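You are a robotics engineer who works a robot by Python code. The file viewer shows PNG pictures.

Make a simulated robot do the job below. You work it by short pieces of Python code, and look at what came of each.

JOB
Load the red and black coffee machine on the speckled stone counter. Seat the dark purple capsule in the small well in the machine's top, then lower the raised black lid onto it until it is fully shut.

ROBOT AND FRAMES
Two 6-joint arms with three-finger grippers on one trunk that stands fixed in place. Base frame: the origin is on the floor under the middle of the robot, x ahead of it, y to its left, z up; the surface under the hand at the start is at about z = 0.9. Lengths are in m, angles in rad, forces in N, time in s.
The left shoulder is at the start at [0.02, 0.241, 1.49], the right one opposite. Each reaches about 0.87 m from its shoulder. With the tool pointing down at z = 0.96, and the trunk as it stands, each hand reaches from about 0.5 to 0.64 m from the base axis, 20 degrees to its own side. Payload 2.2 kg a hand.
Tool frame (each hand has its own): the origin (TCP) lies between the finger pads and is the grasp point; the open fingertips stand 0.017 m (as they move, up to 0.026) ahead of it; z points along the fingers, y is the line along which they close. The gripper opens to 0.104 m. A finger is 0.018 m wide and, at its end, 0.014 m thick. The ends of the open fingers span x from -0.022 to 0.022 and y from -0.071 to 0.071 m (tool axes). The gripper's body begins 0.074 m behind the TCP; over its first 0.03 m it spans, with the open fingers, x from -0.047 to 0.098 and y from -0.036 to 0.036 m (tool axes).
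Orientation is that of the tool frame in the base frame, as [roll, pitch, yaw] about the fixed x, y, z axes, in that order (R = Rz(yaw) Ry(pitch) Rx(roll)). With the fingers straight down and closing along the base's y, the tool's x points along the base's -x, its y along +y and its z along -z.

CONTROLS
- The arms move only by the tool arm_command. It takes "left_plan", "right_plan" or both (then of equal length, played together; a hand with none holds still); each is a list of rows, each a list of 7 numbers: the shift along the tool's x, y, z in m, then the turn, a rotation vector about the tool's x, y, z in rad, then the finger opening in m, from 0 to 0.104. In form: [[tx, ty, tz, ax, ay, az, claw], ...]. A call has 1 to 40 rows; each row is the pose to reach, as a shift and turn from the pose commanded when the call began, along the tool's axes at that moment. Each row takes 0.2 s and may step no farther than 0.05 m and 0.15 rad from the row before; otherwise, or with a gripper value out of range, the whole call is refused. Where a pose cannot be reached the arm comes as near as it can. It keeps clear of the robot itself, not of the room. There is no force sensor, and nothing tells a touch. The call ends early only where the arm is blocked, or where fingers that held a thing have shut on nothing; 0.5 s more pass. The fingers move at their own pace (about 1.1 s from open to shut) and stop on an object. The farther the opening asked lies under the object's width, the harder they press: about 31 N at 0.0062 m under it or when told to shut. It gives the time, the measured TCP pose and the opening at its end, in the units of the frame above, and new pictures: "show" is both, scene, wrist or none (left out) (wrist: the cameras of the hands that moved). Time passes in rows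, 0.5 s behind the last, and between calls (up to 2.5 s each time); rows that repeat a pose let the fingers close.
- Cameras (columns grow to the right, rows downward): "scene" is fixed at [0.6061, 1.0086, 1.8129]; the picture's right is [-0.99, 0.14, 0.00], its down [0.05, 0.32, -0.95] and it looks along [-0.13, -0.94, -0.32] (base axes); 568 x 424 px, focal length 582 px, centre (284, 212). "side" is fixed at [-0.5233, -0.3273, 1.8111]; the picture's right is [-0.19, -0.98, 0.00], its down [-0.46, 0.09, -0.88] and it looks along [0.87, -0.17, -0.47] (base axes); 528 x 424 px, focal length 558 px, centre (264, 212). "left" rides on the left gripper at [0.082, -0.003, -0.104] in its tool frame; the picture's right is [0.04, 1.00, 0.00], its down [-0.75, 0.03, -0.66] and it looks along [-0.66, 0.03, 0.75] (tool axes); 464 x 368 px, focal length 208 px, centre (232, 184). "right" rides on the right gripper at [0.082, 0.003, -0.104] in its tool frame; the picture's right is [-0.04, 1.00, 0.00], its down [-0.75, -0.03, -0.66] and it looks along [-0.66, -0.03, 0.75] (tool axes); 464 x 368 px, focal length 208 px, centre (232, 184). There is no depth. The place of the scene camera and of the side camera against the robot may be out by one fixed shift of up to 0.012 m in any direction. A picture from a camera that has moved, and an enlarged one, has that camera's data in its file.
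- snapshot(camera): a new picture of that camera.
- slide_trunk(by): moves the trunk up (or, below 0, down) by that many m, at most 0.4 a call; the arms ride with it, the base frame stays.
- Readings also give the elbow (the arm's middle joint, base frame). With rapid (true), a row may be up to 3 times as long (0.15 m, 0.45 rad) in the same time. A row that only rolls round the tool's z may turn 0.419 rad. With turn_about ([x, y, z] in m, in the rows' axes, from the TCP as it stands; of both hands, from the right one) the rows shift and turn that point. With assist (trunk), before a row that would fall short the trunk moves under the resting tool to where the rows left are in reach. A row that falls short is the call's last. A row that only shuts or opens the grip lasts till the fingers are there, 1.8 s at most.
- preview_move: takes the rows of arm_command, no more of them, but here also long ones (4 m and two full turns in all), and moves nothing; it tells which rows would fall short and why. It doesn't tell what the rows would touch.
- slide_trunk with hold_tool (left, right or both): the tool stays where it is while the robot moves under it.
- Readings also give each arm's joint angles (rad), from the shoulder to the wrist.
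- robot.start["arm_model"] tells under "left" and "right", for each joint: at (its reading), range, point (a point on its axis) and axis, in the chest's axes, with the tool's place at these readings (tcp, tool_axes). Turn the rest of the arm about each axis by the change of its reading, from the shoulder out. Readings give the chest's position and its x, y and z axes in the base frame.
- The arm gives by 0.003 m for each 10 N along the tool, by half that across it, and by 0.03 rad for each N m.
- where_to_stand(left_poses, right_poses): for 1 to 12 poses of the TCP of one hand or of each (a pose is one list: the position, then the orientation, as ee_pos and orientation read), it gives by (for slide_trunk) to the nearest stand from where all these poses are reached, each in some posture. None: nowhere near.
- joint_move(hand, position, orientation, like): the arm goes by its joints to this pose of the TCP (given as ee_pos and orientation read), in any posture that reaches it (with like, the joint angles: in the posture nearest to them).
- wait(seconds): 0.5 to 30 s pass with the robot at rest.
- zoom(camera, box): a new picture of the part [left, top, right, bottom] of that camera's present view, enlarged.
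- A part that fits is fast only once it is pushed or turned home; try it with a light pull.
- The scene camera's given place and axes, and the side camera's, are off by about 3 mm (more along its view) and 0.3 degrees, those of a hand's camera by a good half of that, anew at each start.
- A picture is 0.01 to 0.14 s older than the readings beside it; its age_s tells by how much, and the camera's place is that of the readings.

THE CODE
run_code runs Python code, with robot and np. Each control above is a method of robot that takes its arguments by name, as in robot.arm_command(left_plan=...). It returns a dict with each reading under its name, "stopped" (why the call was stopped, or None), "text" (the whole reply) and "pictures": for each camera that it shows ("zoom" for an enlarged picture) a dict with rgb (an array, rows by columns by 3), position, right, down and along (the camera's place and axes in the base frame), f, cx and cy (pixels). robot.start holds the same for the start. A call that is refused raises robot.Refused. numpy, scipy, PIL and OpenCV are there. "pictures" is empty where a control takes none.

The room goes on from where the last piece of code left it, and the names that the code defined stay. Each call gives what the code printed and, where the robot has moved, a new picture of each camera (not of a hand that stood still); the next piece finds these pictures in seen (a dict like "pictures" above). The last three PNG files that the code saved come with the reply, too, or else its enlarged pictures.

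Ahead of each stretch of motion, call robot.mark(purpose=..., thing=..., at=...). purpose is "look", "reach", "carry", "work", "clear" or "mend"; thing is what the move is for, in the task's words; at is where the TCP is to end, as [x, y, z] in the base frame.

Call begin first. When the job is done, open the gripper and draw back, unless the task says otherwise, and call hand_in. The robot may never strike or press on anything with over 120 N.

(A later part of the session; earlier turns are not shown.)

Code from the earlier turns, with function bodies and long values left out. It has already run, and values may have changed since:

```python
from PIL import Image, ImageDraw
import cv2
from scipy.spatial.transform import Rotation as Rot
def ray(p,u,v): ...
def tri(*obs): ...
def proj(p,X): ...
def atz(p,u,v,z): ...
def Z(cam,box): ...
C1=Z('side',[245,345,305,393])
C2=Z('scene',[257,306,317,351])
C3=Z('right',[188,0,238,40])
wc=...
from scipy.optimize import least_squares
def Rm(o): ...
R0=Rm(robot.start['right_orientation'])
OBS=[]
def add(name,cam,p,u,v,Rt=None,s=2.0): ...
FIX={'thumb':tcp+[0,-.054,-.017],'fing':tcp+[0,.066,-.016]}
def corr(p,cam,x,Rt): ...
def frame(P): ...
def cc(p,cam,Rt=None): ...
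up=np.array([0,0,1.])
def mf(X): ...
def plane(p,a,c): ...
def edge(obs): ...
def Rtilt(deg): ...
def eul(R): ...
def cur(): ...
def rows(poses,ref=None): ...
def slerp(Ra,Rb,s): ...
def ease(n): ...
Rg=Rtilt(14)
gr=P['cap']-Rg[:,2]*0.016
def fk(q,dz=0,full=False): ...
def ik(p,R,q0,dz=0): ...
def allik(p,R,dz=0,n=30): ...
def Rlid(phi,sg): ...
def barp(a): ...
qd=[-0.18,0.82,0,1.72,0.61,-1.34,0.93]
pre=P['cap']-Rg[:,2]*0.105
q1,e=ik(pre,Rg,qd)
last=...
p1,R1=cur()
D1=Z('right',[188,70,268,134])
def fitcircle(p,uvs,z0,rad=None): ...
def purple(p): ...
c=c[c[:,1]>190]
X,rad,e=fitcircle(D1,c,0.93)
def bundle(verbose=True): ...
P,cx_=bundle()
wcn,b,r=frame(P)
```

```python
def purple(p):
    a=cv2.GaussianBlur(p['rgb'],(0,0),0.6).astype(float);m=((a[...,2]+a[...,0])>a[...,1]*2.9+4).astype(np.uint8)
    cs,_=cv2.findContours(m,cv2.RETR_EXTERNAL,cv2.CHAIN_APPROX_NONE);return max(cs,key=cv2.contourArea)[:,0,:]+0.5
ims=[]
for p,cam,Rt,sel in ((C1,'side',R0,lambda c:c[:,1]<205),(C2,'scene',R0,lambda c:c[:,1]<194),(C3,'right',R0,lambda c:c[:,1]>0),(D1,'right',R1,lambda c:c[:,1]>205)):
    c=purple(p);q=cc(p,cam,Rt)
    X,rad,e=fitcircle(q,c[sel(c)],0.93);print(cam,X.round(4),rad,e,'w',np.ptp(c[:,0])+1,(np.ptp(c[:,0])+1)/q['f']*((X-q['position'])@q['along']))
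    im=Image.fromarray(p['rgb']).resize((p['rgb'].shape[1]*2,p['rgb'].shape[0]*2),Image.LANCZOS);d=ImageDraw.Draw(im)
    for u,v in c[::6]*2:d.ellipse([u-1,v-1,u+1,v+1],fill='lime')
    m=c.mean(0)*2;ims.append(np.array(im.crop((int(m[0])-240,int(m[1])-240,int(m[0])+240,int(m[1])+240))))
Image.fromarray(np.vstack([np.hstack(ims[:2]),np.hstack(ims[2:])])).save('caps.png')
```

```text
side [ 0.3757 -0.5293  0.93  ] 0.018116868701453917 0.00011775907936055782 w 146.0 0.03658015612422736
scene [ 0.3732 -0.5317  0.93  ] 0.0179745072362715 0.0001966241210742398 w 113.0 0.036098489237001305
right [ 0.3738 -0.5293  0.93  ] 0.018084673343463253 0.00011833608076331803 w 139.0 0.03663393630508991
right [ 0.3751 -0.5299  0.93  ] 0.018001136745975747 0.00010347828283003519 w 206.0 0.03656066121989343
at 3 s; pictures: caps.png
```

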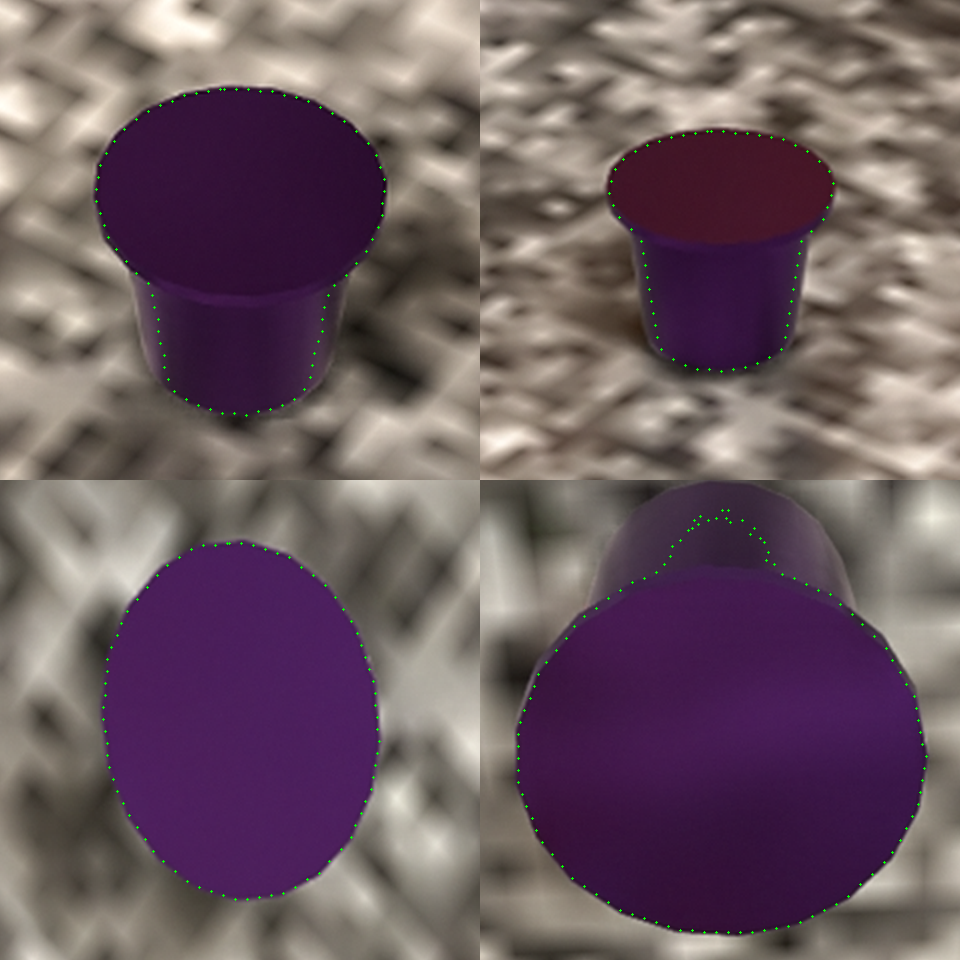

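```python
capP=np.array([0.3746,-0.5299,0.9290])
Rg=Rtilt(14)
gr=capP-Rg[:,2]*0.016
p0,Ra=cur()
robot.mark(purpose='reach',thing='dark purple capsule',at=[float(x) for x in gr])
last=robot.arm_command(right_plan=rows([(p0+(gr-p0)*s,slerp(Ra,Rg,s),0.104-0.054*min(1,s*1.2)) for s in ease(6)]))
print(last['text'],gr)
p2,R2=cur()
E1=Z('right',[170,90,300,193])
E2=Z('scene',[255,298,320,347])
print(proj(cc(E1,'right',R2),capP))
```

```text
t: 4.9
left_ee_pos: [0.4346, 0.6669, 1.4767]
left_orientation: [3.141, 0.0, -3.142]
left_opening: 0.1038
left_joint angles: [-0.543, 2.306, 0.0, 0.859, -0.688, 1.553, 2.635]
left_elbow: [0.1666, 0.4967, 1.6686]
right_ee_pos: [0.3744, -0.5269, 0.9452]
right_orientation: [-3.141, 0.24, 2.358]
right_opening: 0.0503
right_joint angles: [-0.08, 0.677, 0.0, 1.491, 0.515, -1.25, 0.771]
right_elbow: [0.031, -0.4547, 1.2204]
right joints allow a turn about the tool's z of: [2.094, -3.665]
trunk travel left (down, up): [-0.682, 0.06]
chest position: [0.001, 0.001, 1.4896]
chest axes: [[1.0, 0.0, -0.0012], [0.0, 1.0, 0.0], [0.0012, 0.0, 1.0]] [ 0.3718608  -0.52716513  0.94452473]
[201.34175914 223.6278429 ]
at 5 s; pictures: scene, right, side, 024_zoom.png, 025_zoom.png
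```

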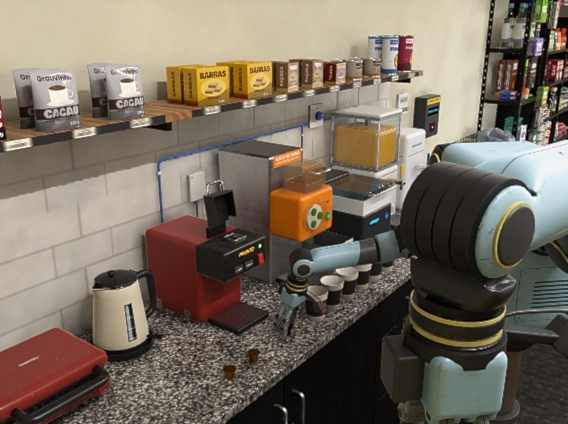

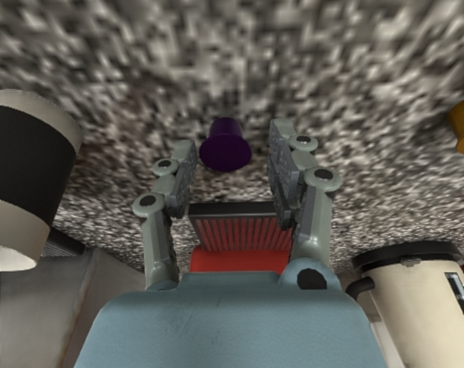

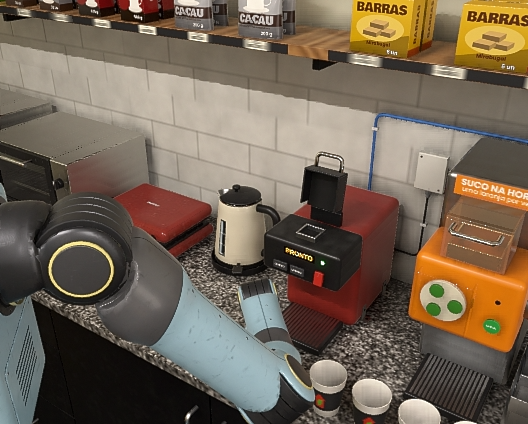

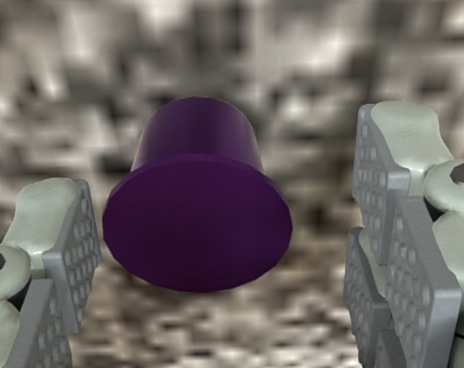

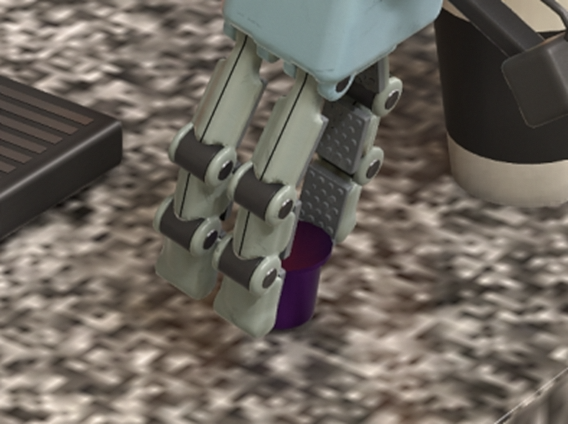

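```python
def intool(p,Rt,pt,u,v,ax,val):
    q=cc(p,'right',Rt);o,d=ray(q,u,v);o=Rt.T@(o-pt);d=Rt.T@d;return o+d*(val-o[ax])/d[ax]
for nm,u,v,x in (('thumb tip',86,180,.008),('thumb base',78,333,-.008),('thumb base near',59,252,.008),('f1 tip',360,105,.021),('f1 tip far',354,180,.005),('f2 tip',350,228,-.005),('f2 tip far',345,285,-.021),('f1 base',389,172,.021)):
    print(nm,intool(E1,R2,p2,u,v,0,x).round(4))
c=purple(E1);q=cc(E1,'right',R2)
X,rad,e=fitcircle(q,c[c[:,1]>222],0.929,.0181);print(X,rad,e,'tool',R2.T@(X-p2))
print(R2.T@(capP-p2))
```

```text
thumb tip [ 0.008  -0.0238  0.023 ]
thumb base [-0.008  -0.0242 -0.0031]
thumb base near [ 0.008  -0.0251 -0.0009]
f1 tip [0.021  0.0272 0.023 ]
f1 tip far [0.005  0.0277 0.0248]
f2 tip [-0.005   0.0275  0.0233]
f2 tip far [-0.021   0.0279  0.0254]
f1 base [ 0.021   0.0282 -0.0013]
[ 0.37658402 -0.53320676  0.92805343] 0.01792687092629915 0.0001486503032083219 tool [-0.0017509  -0.00291533  0.01808273]
[ 0.00165637 -0.00197434  0.01627386]
at 5 s; pictures: none, as the robot has not moved
```

```python
d=[-0.0008,-0.0043,0.0022]
robot.mark(purpose='reach',thing='dark purple capsule',at=[float(x) for x in p2+R2@d])
last=robot.arm_command(right_plan=[d+[0,0,0,0.046],d+[0,0,0,0.0322]])
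print(last['text'])
p3,R3=cur()
F1=Z('right',[170,90,300,193])
F2=Z('scene',[255,298,320,347])
```

```text
t: 5.9
left_ee_pos: [0.4345, 0.6669, 1.4766]
left_orientation: [3.141, 0.0, -3.142]
left_opening: 0.1038
left_joint angles: [-0.543, 2.306, 0.0, 0.859, -0.688, 1.553, 2.635]
left_elbow: [0.1664, 0.497, 1.6717]
right_ee_pos: [0.3708, -0.5303, 0.9447]
right_orientation: [3.141, 0.242, 2.359]
right_opening: 0.0362
right_joint angles: [-0.087, 0.684, 0.0, 1.484, 0.522, -1.239, 0.77]
right_elbow: [0.0247, -0.4571, 1.2227]
right joints allow a turn about the tool's z of: [2.094, -3.665]
trunk travel left (down, up): [-0.682, 0.06]
chest position: [0.001, 0.001, 1.4896]
chest axes: [[1.0, 0.0, -0.0012], [0.0, 1.0, -0.0001], [0.0012, 0.0001, 1.0]]
at 6 s; pictures: scene, right, side, 028_zoom.png, 029_zoom.png
```

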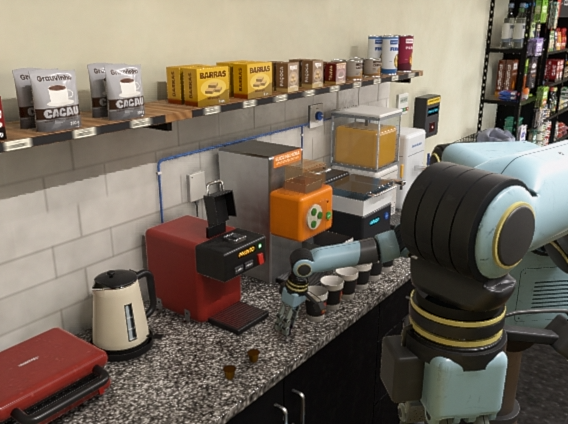

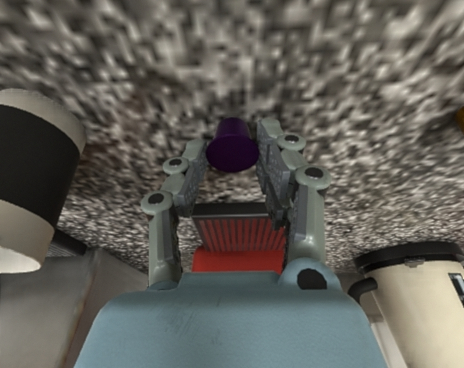

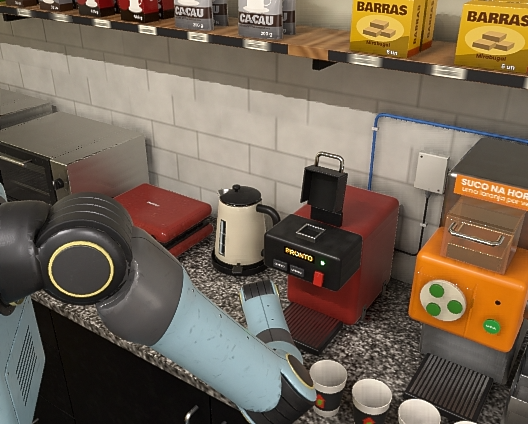

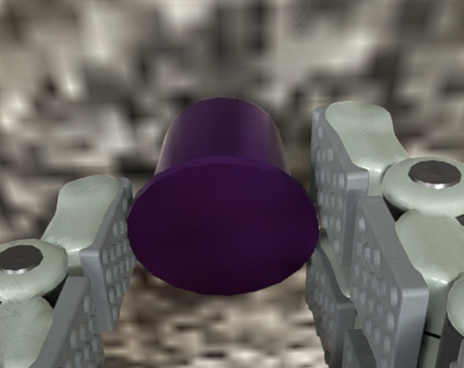

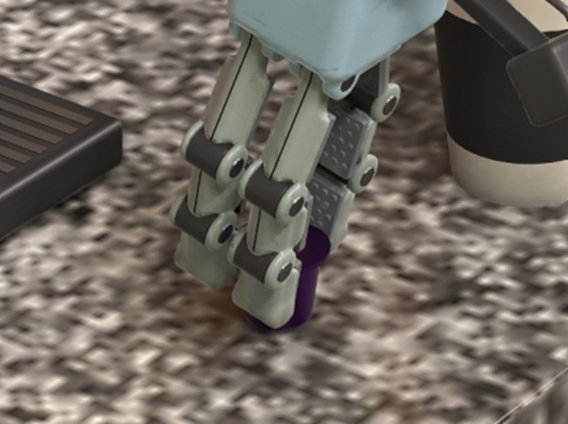

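```python
def W(bb,rr,zz): return wcn+bb*b+rr*r+zz*up
def bez(ctrl,ss):
    ctrl=np.array(ctrl);t=np.linspace(0,1,400);from math import comb
    n=len(ctrl)-1;C=sum(comb(n,i)*((1-t)**(n-i)*t**i)[:,None]*ctrl[i] for i in range(n+1))
    L=np.r_[0,np.cumsum(np.linalg.norm(np.diff(C,axis=0),axis=1))]
    return [np.array([np.interp(s*L[-1],L,C[:,k]) for k in range(3)]) for s in ss]
hov=W(-0.012,0,0.062)
ss=ease(16)
path=bez([p3,p3+up*0.14,W(-0.15,0.01,0.06),W(-0.11,0,0.10),hov],ss)
poses=[(p,slerp(R3,Rg,s),0.0322) for p,s in zip(path,ss)]
q=last['right_joint angles']
for p,R,g in poses:
    q,e=ik(p,R,q);print(mf(p),q.round(2),round(e,4))
print(robot.preview_move(right_plan=rows(poses))['text'])
```

```text
[-0.183   0.0257 -0.2359] [-0.09  0.7   0.    1.5   0.53 -1.25  0.78] 0.0
[-0.1828  0.0256 -0.2227] [-0.1   0.73  0.    1.54  0.55 -1.27  0.8 ] 0.0
[-0.1821  0.0253 -0.2021] [-0.12  0.77  0.    1.6   0.59 -1.31  0.83] 0.0
[-0.1805  0.0245 -0.1754] [-0.13  0.83  0.    1.66  0.64 -1.35  0.88] 0.0
[-0.1777  0.0233 -0.144 ] [-0.13  0.91  0.    1.72  0.71 -1.39  0.93] 0.0
[-0.1732  0.0215 -0.109 ] [-0.12  1.    0.    1.78  0.79 -1.43  0.97] 0.0
[-0.1667  0.0191 -0.072 ] [-0.09  1.08  0.    1.82  0.87 -1.46  1.01] 0.0
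[-0.1577  0.0162 -0.0342] [-0.04  1.15  0.    1.83  0.95 -1.51  1.02] 0.0
[-0.1454  0.0127  0.0026] [ 0.05  1.18  0.    1.82  0.99 -1.58  1.  ] 0.0
[-0.1283  0.0088  0.0359] [ 0.19  1.14  0.    1.77  0.98 -1.7   0.94] 0.0
[-0.1045  0.005   0.0614] [ 0.35  1.06  0.    1.68  0.9  -1.81  0.83] 0.0
[-0.0756  0.0021  0.073 ] [ 0.49  0.97  0.    1.55  0.79 -1.87  0.7 ] 0.0
[-0.049   0.0006  0.0725] [ 0.59  0.9   0.    1.42  0.68 -1.87  0.59] 0.0
[-0.029   0.0001  0.0679] [ 0.66  0.86  0.    1.31  0.61 -1.84  0.51] 0.0
[-0.0164  0.      0.0637] [ 0.71  0.84  0.    1.24  0.56 -1.82  0.47] 0.0
[-0.012  0.     0.062] [ 0.72  0.83  0.    1.21  0.55 -1.81  0.45] 0.0
every row is in reach
at 6 s; pictures: scene, side
```

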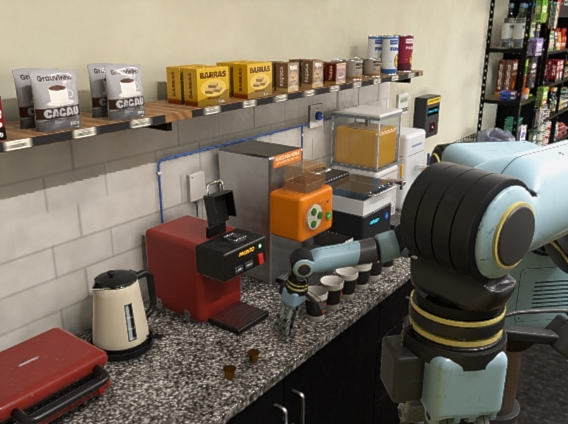

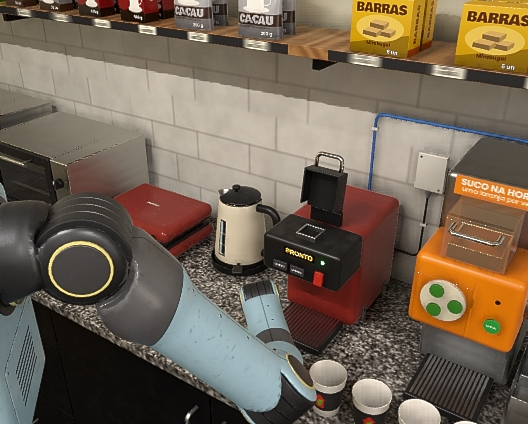

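```python
robot.mark(purpose='carry',thing='dark purple capsule',at=[float(x) for x in W(-0.004,0,0.033)])
last=robot.arm_command(right_plan=rows(poses))
print(last['text'],last['stopped'])
p4,R4=cur();print(mf(p4))
K1=Z('right',[170,70,300,173])
K2=Z('scene',[188,185,278,253])
K3=Z('side',[270,170,360,242])
```

```text
t: 9.6
left_ee_pos: [0.4345, 0.6669, 1.4766]
left_orientation: [3.141, 0.0, -3.142]
left_opening: 0.1038
left_joint angles: [-0.543, 2.306, 0.0, 0.859, -0.688, 1.553, 2.635]
left_elbow: [0.1632, 0.4958, 1.6706]
right_ee_pos: [0.51, -0.6341, 1.2476]
right_orientation: [3.141, 0.242, 2.359]
right_opening: 0.0362
right_joint angles: [0.723, 0.829, 0.0, 1.206, 0.546, -1.808, 0.449]
right_elbow: [0.1954, -0.4935, 1.3341]
right joints allow a turn about the tool's z of: [2.443, -3.316]
trunk travel left (down, up): [-0.682, 0.06]
chest position: [0.001, 0.001, 1.4895]
chest axes: [[1.0, 0.0, -0.0012], [0.0, 1.0, 0.0], [0.0012, 0.0, 1.0]] None
[-0.0111  0.0008  0.0623]
at 10 s; pictures: scene, right, side, 034_zoom.png, 035_zoom.png, 036_zoom.png
```

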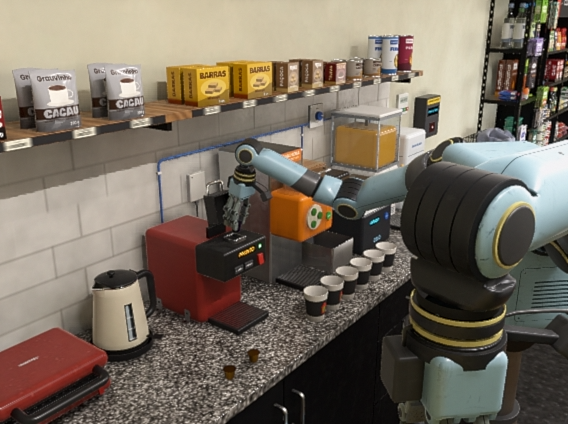

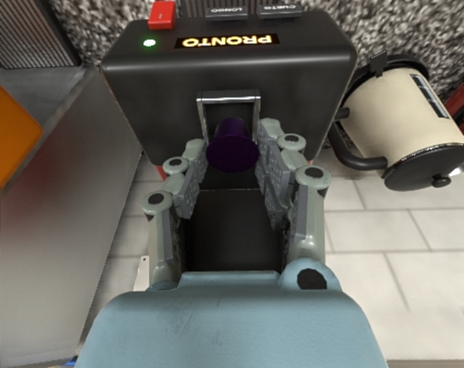

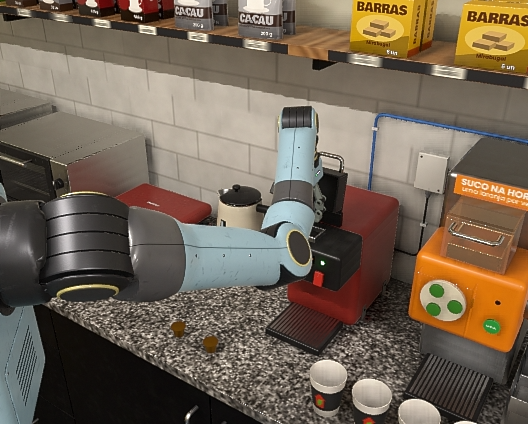

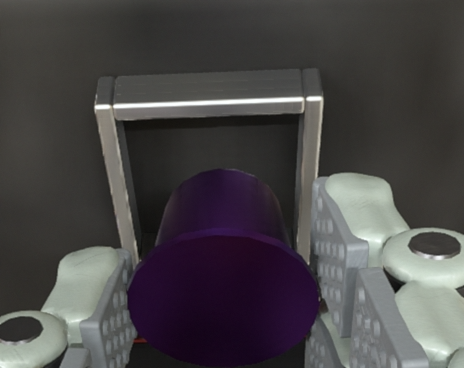

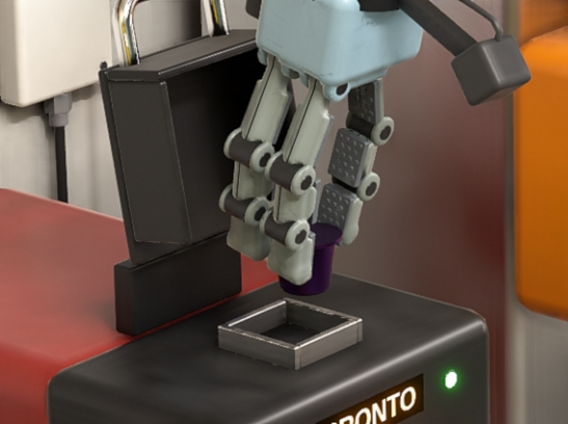

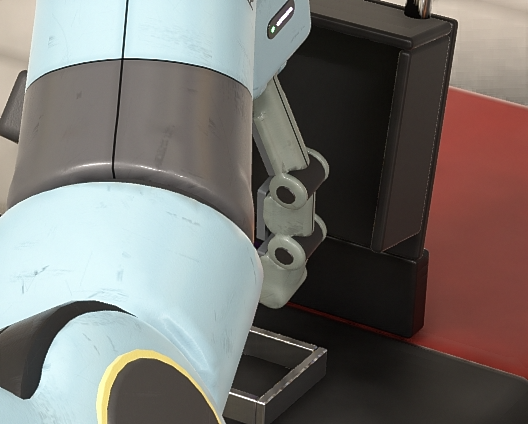

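```python
add('FR','right',K1,94.5,107,Rt=R4,s=1.2);add('FL','right',K1,323.5,98,Rt=R4,s=1.2)
K4=Z('scene',[212,212,262,250])
rim=[(128,300),(133,321),(148,341),(172,357),(222,367),(274,357),(301,340),(315,321),(319,300)]
X,rad,e=fitcircle(K1,rim,1.23,.0182);print(X,rad,e,proj(K1,X))
add('held','right',K1,*proj(K1,X),Rt=R4,s=1.5);add('held','scene',K2,304,236,s=2)
c=purple(E1);X2,_,_=fitcircle(E1,c[c[:,1]>222],0.929,.0181)
add('cap','right',E1,*proj(E1,X2),Rt=R2,s=1.5)
P,cx_=bundle();wcn,b,r=frame(P);print(wcn,b)
print('held',mf(P['held']),R4.T@(P['held']-p4),mf(fitcircle(cc(K1,'right',R4),rim,1.23,.0182)[0]),'tcp',mf(p4))
im=Image.fromarray(K4['rgb']).resize((1136,848),Image.LANCZOS);d=ImageDraw.Draw(im)
for X in [P['held'],P['held']-up*.027,wcn]+[P[k] for k in wc]:
    u,v=proj(cc(K4,'scene'),X)*2;d.ellipse([u-3,v-3,u+3,v+3],outline='lime')
im.save('k4.png')
```

```text
[ 0.51079779 -0.63502795  1.23086647] 0.018361852316730865 8.239829083226305e-05 [224.19670056 308.16675294]
cam [[-0.0059  0.0025  0.0008 -0.004   0.0003 -0.0045]
 [-0.001  -0.0031  0.0054 -0.0046  0.0002 -0.0008]
 [-0.0008  0.0013 -0.0002 -0.001  -0.0038 -0.0024]
 [-0.0003  0.0002 -0.0001 -0.0004 -0.0008 -0.0003]
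 [-0.0003 -0.0003 -0.0001  0.0004 -0.0004  0.0001]
 [ 0.0004  0.0001  0.0001 -0.      0.0005 -0.0001]
 [ 0.0001  0.0002  0.0001 -0.0001  0.0001 -0.0001]] rms 0.5150556909758454 3.1113276028602286
BL [ 0.5539 -0.6446  1.184 ] [0.0012 0.0012 0.0014]
BR [ 0.519  -0.6787  1.1841] [0.0012 0.0012 0.0014]
FL [ 0.5186 -0.6091  1.1843] [0.0011 0.0011 0.0013]
FR [ 0.4841 -0.6439  1.1845] [0.001  0.0011 0.0013]
bar [ 0.5716 -0.6957  1.3427] [0.0018 0.0019 0.0017]
blkFL [ 0.5949 -0.6645  1.2071] [0.0018 0.0019 0.0018]
blkFR [ 0.5389 -0.7201  1.207 ] [0.0018 0.0019 0.0018]
blkbFL [ 0.5954 -0.6647  1.1735] [0.0018 0.0019 0.0018]
cap [ 0.3736 -0.531   0.93  ] [0.0011 0.0012 0.0015]
held [ 0.512  -0.6339  1.2319] [0.0013 0.0015 0.0015]
lipL [ 0.5769 -0.6393  1.3145] [0.0018 0.0018 0.0017]
lipR [ 0.5148 -0.7026  1.314 ] [0.0015 0.0016 0.0017]
plL [ 0.6032 -0.6673  1.3107] [0.0018 0.0019 0.0017]
plR [ 0.5417 -0.7291  1.3085] [0.0025 0.0021 0.0022]
skL [ 0.5668 -0.6309  1.2325] [0.0016 0.0016 0.0017]
skR [ 0.5059 -0.6924  1.2322] [0.0015 0.0016 0.0017]
[ 0.51888655 -0.64407634  1.18421739] [ 0.70591141 -0.70830013  0.        ]
held [-0.0121 -0.0023  0.0477] [0.00256909 0.00153086 0.01549961] [-0.0109 -0.0022  0.0474] tcp [-0.0133 -0.0007  0.0634]
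at 10 s; pictures: k4.png
```

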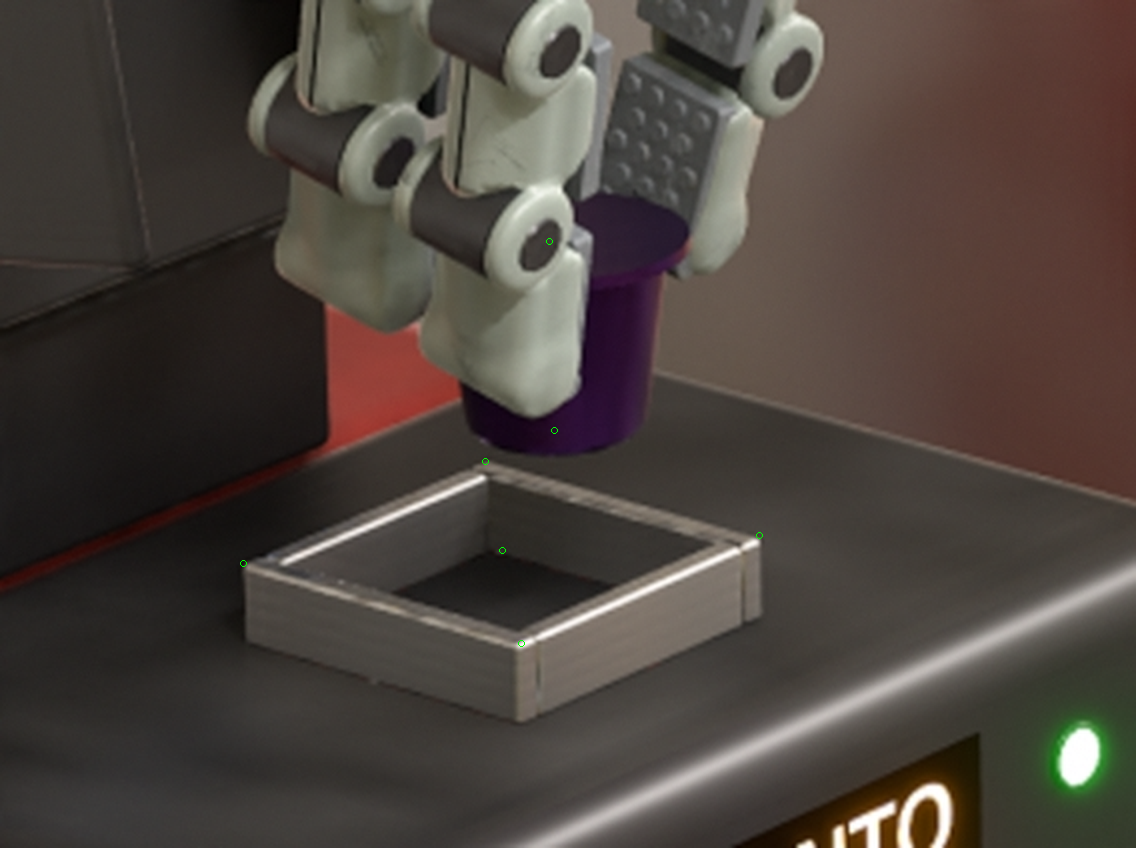

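```python
tgt=p4+0.0112*b+0.0022*r-0.0320*up
path=bez([p4,tgt+up*.028,tgt+up*.018,tgt],ease(6))
robot.mark(purpose='carry',thing='dark purple capsule',at=[float(x) for x in tgt])
last=robot.arm_command(right_plan=rows([(p,R4,0.0322) for p in path]))
print(last['text'],last['stopped'])
p5,R5=cur();print(mf(p5),mf(tgt))
M1=Z('right',[170,70,300,173])
M2=Z('scene',[212,212,262,250])
im=Image.fromarray(M2['rgb']).resize((1136,848),Image.LANCZOS);d=ImageDraw.Draw(im)
for X in [W(0,0,.0155),wcn]+[P[k] for k in wc]+[W(.0183*np.cos(t),.0183*np.sin(t),.0155) for t in np.arange(0,6.28,.2)]:
    u,v=proj(cc(M2,'scene'),X)*2;d.ellipse([u-2,v-2,u+2,v+2],outline='lime')
im.save('m2.png');Image.fromarray(M1['rgb']).save('m1.png')
```

```text
t: 11.2
left_ee_pos: [0.4344, 0.6673, 1.4766]
left_orientation: [3.141, 0.0, -3.142]
left_opening: 0.1038
left_joint angles: [-0.543, 2.306, 0.0, 0.859, -0.688, 1.553, 2.635]
left_elbow: [0.1632, 0.4958, 1.6706]
right_ee_pos: [0.5161, -0.6437, 1.2136]
right_orientation: [3.141, 0.242, 2.359]
right_opening: 0.0362
right_joint angles: [0.717, 0.803, 0.0, 1.112, 0.518, -1.716, 0.41]
right_elbow: [0.2011, -0.4891, 1.3293]
right joints allow a turn about the tool's z of: [2.443, -3.316]
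trunk travel left (down, up): [-0.682, 0.06]
chest position: [0.0009, 0.0013, 1.4896]
chest axes: [[1.0, 0.0001, -0.0011], [-0.0001, 1.0, -0.0003], [0.0011, 0.0003, 1.0]] None
[-0.0022  0.0017  0.0294] [-0.0021  0.0015  0.0314]
at 11 s; pictures: scene, right, side, m2.png, m1.png
```

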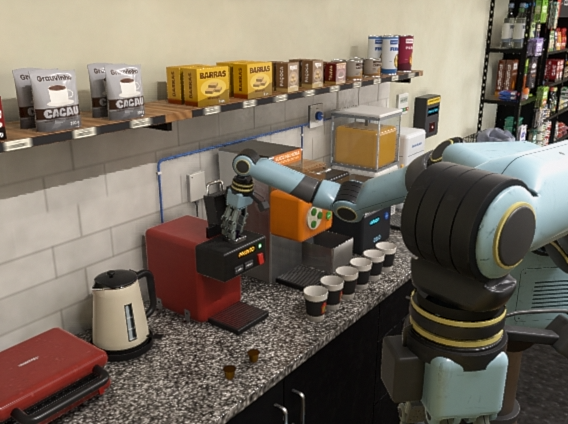

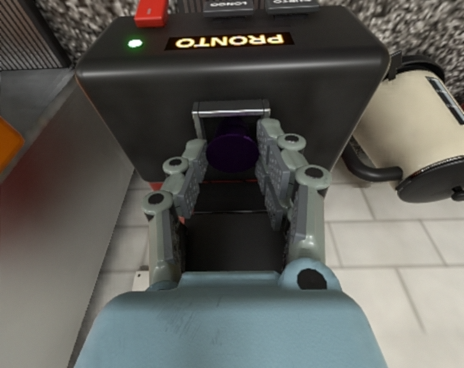

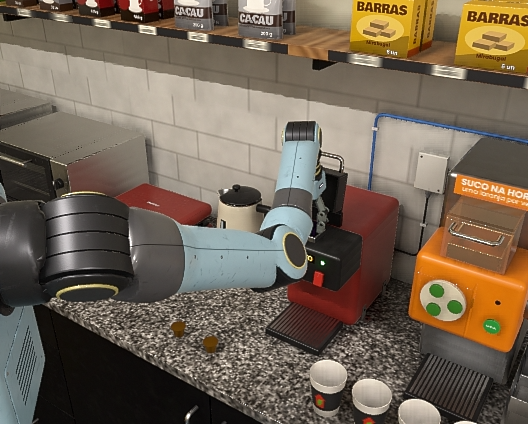

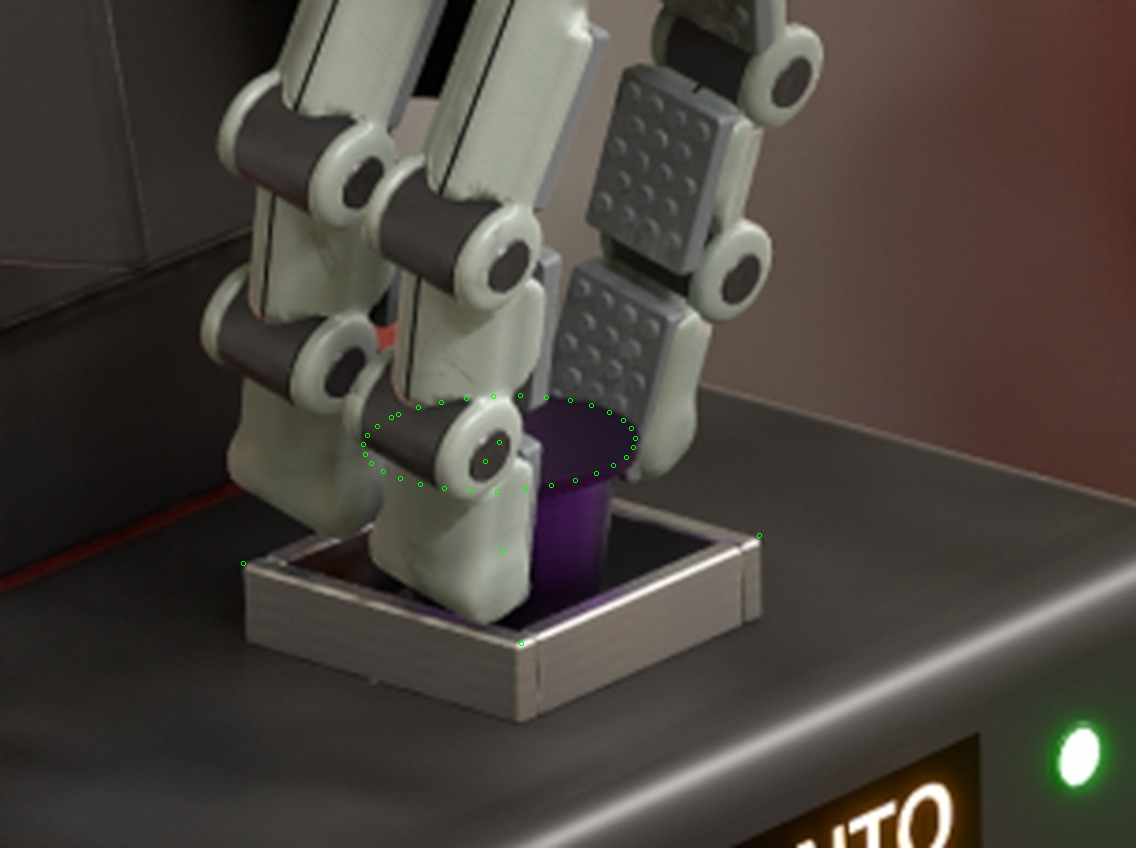

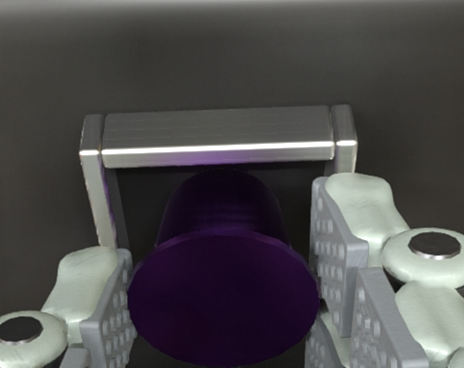

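```python
bar=W(0.074,0,0.158);print(mf(P['bar']))
H=W(0.054,0,0.023)
def box(x,y,z,n=5): return np.array(np.meshgrid(np.linspace(*x,n),np.linspace(*y,n),np.linspace(*z,n))).reshape(3,-1).T
def gpts(g):
    h=g/2
    return np.vstack([box((-.023,.023),(h,h+.015),(0,.025)),box((-.01,.01),(-h-.015,-h),(0,.025)),box((-.024,.024),(h,h+.024),(-.074,0),7),box((-.011,.011),(-h-.024,-h),(-.074,0),7),box((-.047,.03),(-.036,.036),(-.16,-.074),7),box((.06,.1),(-.02,.02),(-.13,-.085))])
def sdbox(Q,lo,hi):
    d=np.maximum(np.array(lo)-Q,Q-np.array(hi));return np.linalg.norm(np.maximum(d,0),axis=1)+np.minimum(d.max(1),0)
def clear(p,R,g,a=99.6):
    X=p+gpts(g)@R.T;t=np.radians(a);u=-b*np.cos(t)+up*np.sin(t);n=b*np.sin(t)+up*np.cos(t)
    Q=(X-H)@np.c_[u,r,n];Mq=(X-wcn)@np.c_[b,r,up]
    return np.round([sdbox(Q,(.005,-.044,-.033),(.103,.044,.005)).min(),sdbox(Q,(.1315,-.037,-.008),(.1415,.037,.002)).min(),sdbox(Mq,(-.055,-.1,-.3),(.3,.1,-.011)).min(),sdbox(Mq,(-.0185,-.0185,-.011),(.0185,.0185,.016)).min()],3)
sg=-1
Rh=Rlid(62,sg)
preh=bar-Rh[:,2]*0.045
ss=ease(14)
path=bez([p5,W(-0.012,0,0.09),W(-0.07,0,0.17),W(0.0,0,0.235),preh],ss)
def sm(s,a,c): t=np.clip((s-a)/(c-a),0,1);return t*t*(3-2*t)
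tt=np.arange(1,15)/14
N=18;tt=np.arange(1,N+1)/N;ss=ease(N)
path=bez([p5,W(-0.012,0,0.09),W(-0.07,0,0.17),W(0.0,0,0.235),preh],0.5*ss+0.5*np.sin(tt*np.pi/2))
w=np.array([0,0,.4,.8]+[1]*(N-6)+[.75,.35]);rs=np.cumsum(w)/w.sum()
posesA=[(p,slerp(R5,Rh,s),0.050-0.020*sm(t,.3,.7)) for p,s,t in zip(path,rs,tt)]
q=last['right_joint angles'];print(Rot.from_matrix(R5.T@Rh).magnitude()/w.sum())
for p,R,g in posesA:
    q,e=ik(p,R,q);print(mf(p),round(g,3),q.round(2),round(e,4),clear(p,R,g))
gp=bar-Rh[:,2]*0.012
q,e=ik(gp,Rh,q);print('grasp',q.round(2),e,clear(gp,Rh,.03))
Rb=np.linalg.norm(bar-H)
for s in np.linspace(0,1,11):
    a=98.4-s*101;t=np.radians(a);R=Rlid(62-s*44,sg);p=H+Rb*(-b*np.cos(t)+up*np.sin(t))-R[:,2]*.012
    q,e=ik(p,R,q);print(round(a),mf(p),q.round(2),round(e,4),clear(p,R,.01,a+1.2),fk(q,0,True)[2][3].round(2))
```

```text
[ 0.0738 -0.0008  0.1585]
0.11119089000391401
[-0.0046  0.0014  0.0407] 0.05 [ 0.72  0.81  0.    1.14  0.53 -1.74  0.42] 0.0 [0.002 0.051 0.022 0.005]
[-0.0081  0.0011  0.0536] 0.05 [ 0.73  0.82  0.    1.17  0.54 -1.78  0.43] 0.0 [0.002 0.051 0.035 0.011]
[-0.0124  0.0009  0.068 ] 0.05 [ 0.73  0.84  0.    1.21  0.56 -1.81  0.49] 0.0 [0.008 0.052 0.05  0.025]
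[-0.0171  0.0007  0.0835] 0.05 [ 0.72  0.86  0.    1.26  0.59 -1.83  0.6 ] 0.0 [0.012 0.056 0.066 0.04 ]
[-0.0217  0.0005  0.1001] 0.05 [ 0.72  0.88  0.    1.3   0.62 -1.85  0.73] 0.0 [0.015 0.064 0.081 0.056]
[-0.0253  0.0003  0.1175] 0.05 [ 0.73  0.9   0.    1.34  0.64 -1.88  0.86] 0.0 [0.019 0.061 0.097 0.074]
[-0.0273  0.0002  0.1354] 0.047 [ 0.75  0.91  0.    1.37  0.65 -1.9   0.98] 0.0 [0.021 0.055 0.113 0.091]
[-2.690e-02  1.000e-04  1.534e-01] 0.044 [ 0.78  0.92  0.    1.38  0.64 -1.92  1.08] 0.0 [0.024 0.051 0.13  0.107]
[-2.320e-02  1.000e-04  1.707e-01] 0.04 [ 0.82  0.91  0.    1.37  0.62 -1.94  1.17] 0.0 [0.035 0.046 0.147 0.122]
[-0.0158  0.      0.186 ] 0.036 [ 0.88  0.9   0.    1.34  0.57 -1.94  1.25] 0.0 [0.047 0.042 0.162 0.136]
[-0.0049  0.      0.1977] 0.033 [ 0.94  0.87  0.    1.3   0.51 -1.94  1.31] 0.0 [0.054 0.039 0.174 0.147]
[0.008  0.     0.2049] 0.03 [ 0.99  0.85  0.    1.24  0.45 -1.91  1.38] 0.0 [0.055 0.037 0.18  0.153]
[0.0211 0.     0.2075] 0.03 [ 1.03  0.83  0.    1.18  0.4  -1.88  1.45] 0.0 [0.052 0.034 0.183 0.156]
[0.0325 0.     0.2066] 0.03 [ 1.06  0.81  0.    1.13  0.36 -1.84  1.53] 0.0 [0.046 0.029 0.182 0.155]
[0.0415 0.     0.2039] 0.03 [ 1.07  0.8   0.    1.09  0.33 -1.8   1.63] 0.0 [0.04  0.024 0.179 0.152]
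[0.0479 0.     0.2009] 0.03 [ 1.07  0.79  0.    1.07  0.3  -1.77  1.73] 0.0 [0.035 0.021 0.176 0.149]
[0.0516 0.     0.1986] 0.03 [ 1.07  0.79  0.    1.06  0.28 -1.76  1.81] 0.0 [0.032 0.02  0.173 0.147]
[ 0.0529 -0.      0.1977] 0.03 [ 1.07  0.78  0.    1.06  0.28 -1.75  1.85] 0.0 [0.032 0.019 0.173 0.147]
grasp [ 1.07  0.77  0.    0.97  0.27 -1.65  1.83] 1.1658295467573434e-11 [0.005 0.008 0.143 0.122]
98 [0.0683 0.     0.1686] [ 1.07  0.77  0.    0.97  0.27 -1.65  1.83] 0.0 [ 0.011 -0.001  0.148  0.129] [ 0.25 -0.48  1.4 ]
88 [ 0.0435 -0.      0.1695] [ 0.88  0.84  0.    1.24  0.37 -1.68  1.96] 0.0 [ 0.012 -0.001  0.149  0.124] [ 0.22 -0.5   1.37]
78 [ 0.0189 -0.      0.1662] [ 0.71  0.92  0.    1.45  0.46 -1.66  2.1 ] 0.0 [ 0.013 -0.001  0.145  0.118] [ 0.18 -0.51  1.35]
68 [-0.0048  0.      0.1587] [ 0.53  1.01  0.    1.63  0.52 -1.6   2.26] 0.0 [ 0.014 -0.001  0.138  0.111] [ 0.14 -0.53  1.35]
58 [-0.0269 -0.      0.1471] [ 0.35  1.11  0.    1.77  0.55 -1.51  2.44] 0.0 [ 0.016 -0.     0.126  0.099] [ 0.1  -0.55  1.36]
48 [-0.0467  0.      0.132 ] [ 0.16  1.23  0.    1.89  0.52 -1.4   2.64] 0.0 [ 0.017 -0.     0.112  0.087] [ 0.07 -0.56  1.38]
38 [-0.0636  0.      0.1136] [-0.02  1.31  0.    1.98  0.43 -1.31  2.84] 0.0 [ 0.019 -0.     0.094  0.076] [ 0.05 -0.57  1.4 ]
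28 [-0.0771  0.      0.0927] [-0.14  1.31  0.    2.04  0.28 -1.28  2.97] 0.0 [ 0.02  -0.     0.074  0.067] [ 0.04 -0.57  1.4 ]
18 [-0.0868  0.      0.0697] [-0.19  1.21  0.    2.06  0.08 -1.27  3.  ] 0.0 [ 0.019 -0.     0.055  0.06 ] [ 0.03 -0.56  1.36]
8 [-0.0924  0.      0.0454] [-0.22  1.07  0.    2.04 -0.12 -1.23  2.98] 0.0 [ 0.018 -0.     0.036  0.055] [ 0.01 -0.54  1.32]
-3 [-0.0937  0.      0.0205] [-0.23  0.92  0.    1.98 -0.32 -1.15  2.97] 0.0 [ 0.016 -0.     0.022  0.048] [ 0.   -0.51  1.28]
at 11 s; pictures: none, as the robot has not moved
```

```python
np.set_printoptions(suppress=True)
sg=1
bar=W(0.074,-0.0003,0.1583)
Rh=Rlid(62,sg);preh=bar-Rh[:,2]*0.045
path=bez([p5,W(-0.010,0,0.09),W(-0.06,0,0.17),W(0.005,0,0.23),preh],0.5*ss+0.5*np.sin(tt*np.pi/2))
Rbase=Rtilt(28);roll=Rot.from_matrix(Rbase.T@Rh).as_rotvec();print(roll)
posesA=[(p,slerp(R5,Rbase,sm(t,.1,.6))@Rot.from_rotvec(roll*s).as_matrix(),0.048-0.018*sm(t,.3,.7)) for p,s,t in zip(path,rs,tt)]
q=last['right_joint angles']
for p,R,g in posesA:
    q,e=ik(p,R,q);print(mf(p),round(g,3),q.round(2),round(e,4),clear(p,R,g))
gp=bar-Rh[:,2]*0.012
q,e=ik(gp,Rh,q);print('grasp',q.round(2),e,clear(gp,Rh,.03))
arc=[]
for s in np.linspace(0,1,11):
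    a=98.4-s*101;t=np.radians(a);R=Rlid(62-s*40,sg);p=H+Rb*(-b*np.cos(t)+up*np.sin(t))-R[:,2]*.012;arc.append((p,R,.01))
    q,e=ik(p,R,q);print(round(a),mf(p),q.round(2),round(e,4),clear(p,R,.01,a+1.2))
print(robot.preview_move(right_plan=rows([(p5,R5,.048)]+posesA+arc))['text'])
```

```text
[ 0.         -0.         -1.57079633]
[-0.0041  0.0014  0.0404] 0.048 [ 0.72  0.81  0.    1.13  0.52 -1.74  0.42] 0.0 [0.001 0.05  0.022 0.004]
[-0.0069  0.0012  0.053 ] 0.048 [ 0.73  0.82  0.    1.16  0.53 -1.77  0.42] 0.0 [0.001 0.05  0.034 0.01 ]
[-0.0104  0.0009  0.067 ] 0.048 [ 0.73  0.83  0.    1.2   0.54 -1.8   0.4 ] 0.0 [0.008 0.05  0.048 0.023]
[-0.0143  0.0007  0.0822] 0.048 [ 0.72  0.85  0.    1.26  0.56 -1.82  0.33] 0.0 [0.016 0.055 0.062 0.038]
[-0.0179  0.0005  0.0984] 0.048 [ 0.71  0.87  0.    1.32  0.57 -1.83  0.25] 0.0 [0.022 0.063 0.076 0.053]
[-0.0208  0.0003  0.1153] 0.048 [ 0.7   0.89  0.    1.38  0.58 -1.84  0.17] 0.0 [0.024 0.07  0.091 0.069]
[-0.0223  0.0002  0.1326] 0.046 [ 0.7   0.91  0.    1.43  0.58 -1.85  0.08] 0.0 [0.025 0.063 0.106 0.084]
[-0.0218  0.0001  0.15  ] 0.043 [ 0.72  0.92  0.    1.46  0.58 -1.86 -0.02] 0.0 [0.026 0.056 0.122 0.099]
[-0.0184  0.0001  0.1667] 0.039 [ 0.75  0.92  0.    1.47  0.55 -1.87 -0.14] 0.0 [0.034 0.049 0.138 0.113]
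[-0.0119 -0.      0.1818] 0.035 [ 0.79  0.91  0.    1.45  0.52 -1.87 -0.28] 0.0 [0.044 0.044 0.152 0.126]
[-0.0023 -0.0001  0.1939] 0.032 [ 0.86  0.88  0.    1.39  0.47 -1.88 -0.44] 0.0 [0.051 0.04  0.165 0.138]
[ 0.0095 -0.0001  0.2019] 0.03 [ 0.92  0.86  0.    1.32  0.41 -1.87 -0.61] 0.0 [0.052 0.037 0.173 0.146]
[ 0.0218 -0.0001  0.2056] 0.03 [ 0.97  0.83  0.    1.25  0.37 -1.85 -0.76] 0.0 [0.05  0.034 0.177 0.15 ]
[ 0.0329 -0.0002  0.2056] 0.03 [ 1.02  0.81  0.    1.18  0.33 -1.82 -0.91] 0.0 [0.044 0.029 0.178 0.151]
[ 0.0417 -0.0002  0.2036] 0.03 [ 1.04  0.8   0.    1.13  0.3  -1.79 -1.04] 0.0 [0.039 0.024 0.176 0.149]
[ 0.0479 -0.0003  0.2009] 0.03 [ 1.06  0.79  0.    1.09  0.29 -1.77 -1.16] 0.0 [0.034 0.022 0.175 0.148]
[ 0.0516 -0.0003  0.1988] 0.03 [ 1.07  0.79  0.    1.07  0.28 -1.76 -1.26] 0.0 [0.032 0.02  0.173 0.147]
[ 0.0529 -0.0003  0.198 ] 0.03 [ 1.08  0.78  0.    1.06  0.27 -1.75 -1.3 ] 0.0 [0.032 0.019 0.173 0.147]
grasp [ 1.07  0.77  0.    0.97  0.26 -1.65 -1.31] 1.096843201101444e-11 [0.005 0.008 0.144 0.122]
98 [0.0683 0.     0.1686] [ 1.07  0.77  0.    0.97  0.27 -1.65 -1.31] 0.0 [ 0.011 -0.001  0.148  0.129]
88 [0.0436 0.     0.1696] [ 0.89  0.84  0.    1.23  0.37 -1.69 -1.19] 0.0 [ 0.012 -0.001  0.149  0.124]
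78 [0.019  0.     0.1663] [ 0.72  0.91  0.    1.44  0.46 -1.67 -1.05] 0.0 [ 0.013 -0.001  0.145  0.118]
68 [-0.0046  0.      0.1588] [ 0.55  1.    0.    1.61  0.53 -1.62 -0.9 ] 0.0 [ 0.015 -0.001  0.138  0.111]
58 [-0.0267  0.      0.1474] [ 0.38  1.1   0.    1.76  0.56 -1.53 -0.73] 0.0 [ 0.016 -0.     0.126  0.1  ]
48 [-0.0464 -0.      0.1323] [ 0.19  1.21  0.    1.87  0.55 -1.43 -0.55] 0.0 [ 0.018 -0.     0.112  0.088]
38 [-0.0633  0.      0.114 ] [ 0.02  1.3   0.    1.96  0.48 -1.34 -0.35] 0.0 [ 0.02  -0.     0.094  0.077]
28 [-0.0768  0.      0.0931] [-0.11  1.32  0.    2.02  0.35 -1.29 -0.2 ] 0.0 [ 0.02  -0.     0.075  0.067]
18 [-0.0865  0.      0.0703] [-0.18  1.24  0.    2.05  0.17 -1.28 -0.16] 0.0 [ 0.018 -0.     0.055  0.061]
8 [-0.0921  0.      0.0461] [-0.21  1.11  0.    2.04 -0.02 -1.25 -0.18] 0.0 [ 0.017 -0.     0.037  0.054]
-3 [-0.0935  0.      0.0213] [-0.22  0.97  0.    2.   -0.2  -1.18 -0.2 ] 0.0 [ 0.015 -0.     0.023  0.047]
every row is in reach
at 11 s; pictures: scene, side
```

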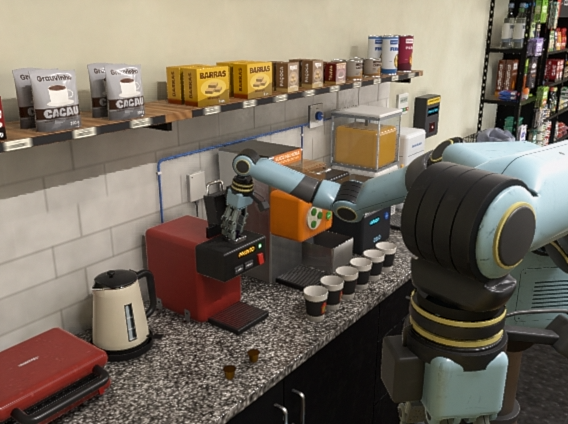

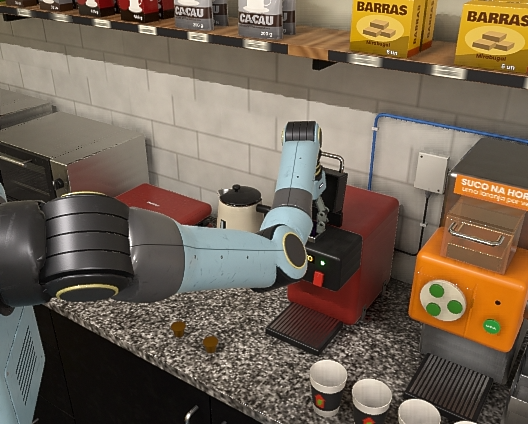

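```python
robot.mark(purpose='clear',thing='dark purple capsule',at=[float(x) for x in p5])
last=robot.arm_command(right_plan=[[0,0,0,0,0,0,0.048]])
print(last['right_opening'],last['stopped'],mf(last['right_ee_pos']))
assert last['right_opening']>0.044
robot.mark(purpose='reach',thing='raised black lid',at=[float(x) for x in gp])
last=robot.arm_command(right_plan=rows(posesA))
print(last['text'],last['stopped'])
p6,R6=cur();print(mf(p6),mf(preh))
N1=Z('right',[130,0,340,200])
N2=Z('scene',[170,155,290,255])
N3=Z('side',[265,115,385,211])
```

```text
0.0481 None [-0.002   0.0015  0.0289]
t: 15.7
left_ee_pos: [0.4346, 0.6668, 1.4767]
left_orientation: [3.141, 0.0, -3.142]
left_opening: 0.1038
left_joint angles: [-0.543, 2.306, 0.0, 0.859, -0.688, 1.553, 2.635]
left_elbow: [0.1663, 0.4967, 1.6703]
right_ee_pos: [0.5565, -0.6809, 1.3828]
right_orientation: [-2.655, 0.0, -2.359]
right_opening: 0.0317
right_joint angles: [1.077, 0.784, 0.0, 1.061, 0.274, -1.754, -1.295]
right_elbow: [0.2488, -0.4822, 1.4014]
right joints allow a turn about the tool's z of: [4.189, -1.571]
trunk travel left (down, up): [-0.682, 0.06]
chest position: [0.0011, 0.0009, 1.4896]
chest axes: [[1.0, 0.0, -0.0012], [0.0, 1.0, 0.0], [0.0012, 0.0, 1.0]] None
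[ 0.0526 -0.0006  0.1986] [ 0.0529 -0.0003  0.198 ]
at 16 s; pictures: scene, right, side, 047_zoom.png, 048_zoom.png, 049_zoom.png
```

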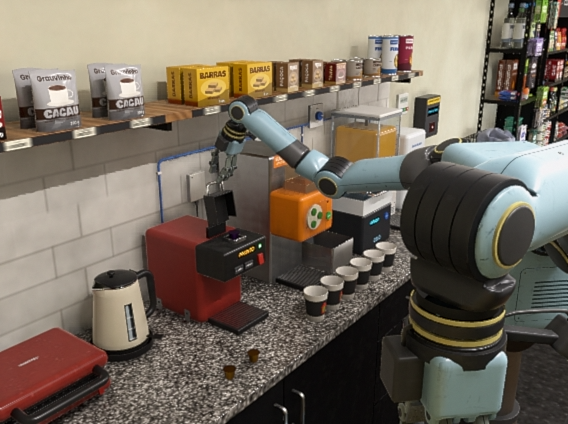

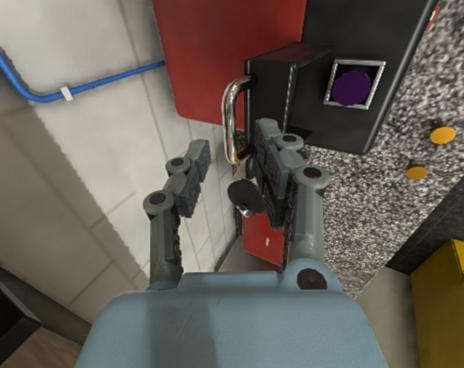

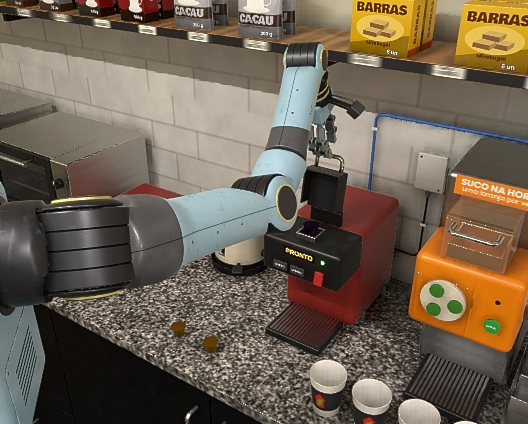

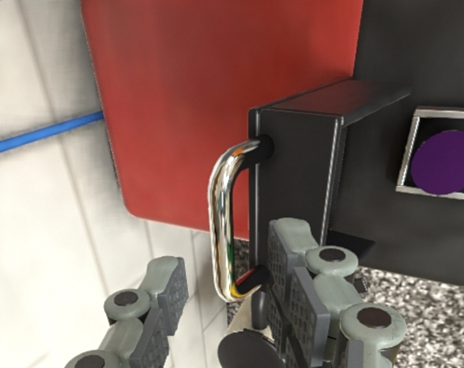

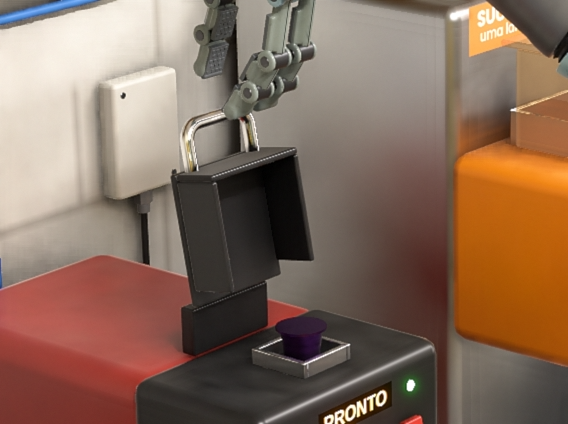

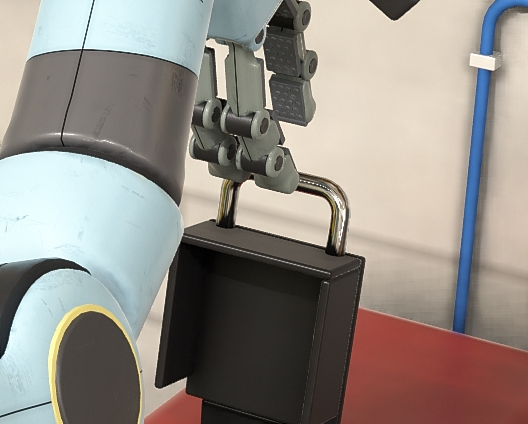

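```python
def overlay(p,q,Xs,name,k=2):
    im=Image.fromarray(p['rgb']).resize((p['rgb'].shape[1]*k,p['rgb'].shape[0]*k),Image.LANCZOS);d=ImageDraw.Draw(im)
    for X in Xs:
        u,v=proj(q,X)*k;d.ellipse([u-3,v-3,u+3,v+3],outline='lime')
    im.save(name)
N4=Z('right',[190,30,400,197])
N5=Z('scene',[190,205,260,257])
Xs=[bar+r*t for t in(-.02,0,.02)]+[P[k] for k in P if k not in('cap','held','bar')]+[W(0,0,.0155)]
overlay(N4,cc(N4,'right',R6),Xs,'n4.png')
N5b=dict(N5);N5b['rgb']=(255*(N5['rgb']/255.)**0.55).astype(np.uint8)
overlay(N5b,cc(N5,'scene'),Xs+[H-r*.044],'n5.png')
print(R6.T@(bar-p6))
```

```text
[ 0.00032352 -0.00004961  0.04559835]
at 16 s; pictures: n4.png, n5.png
```

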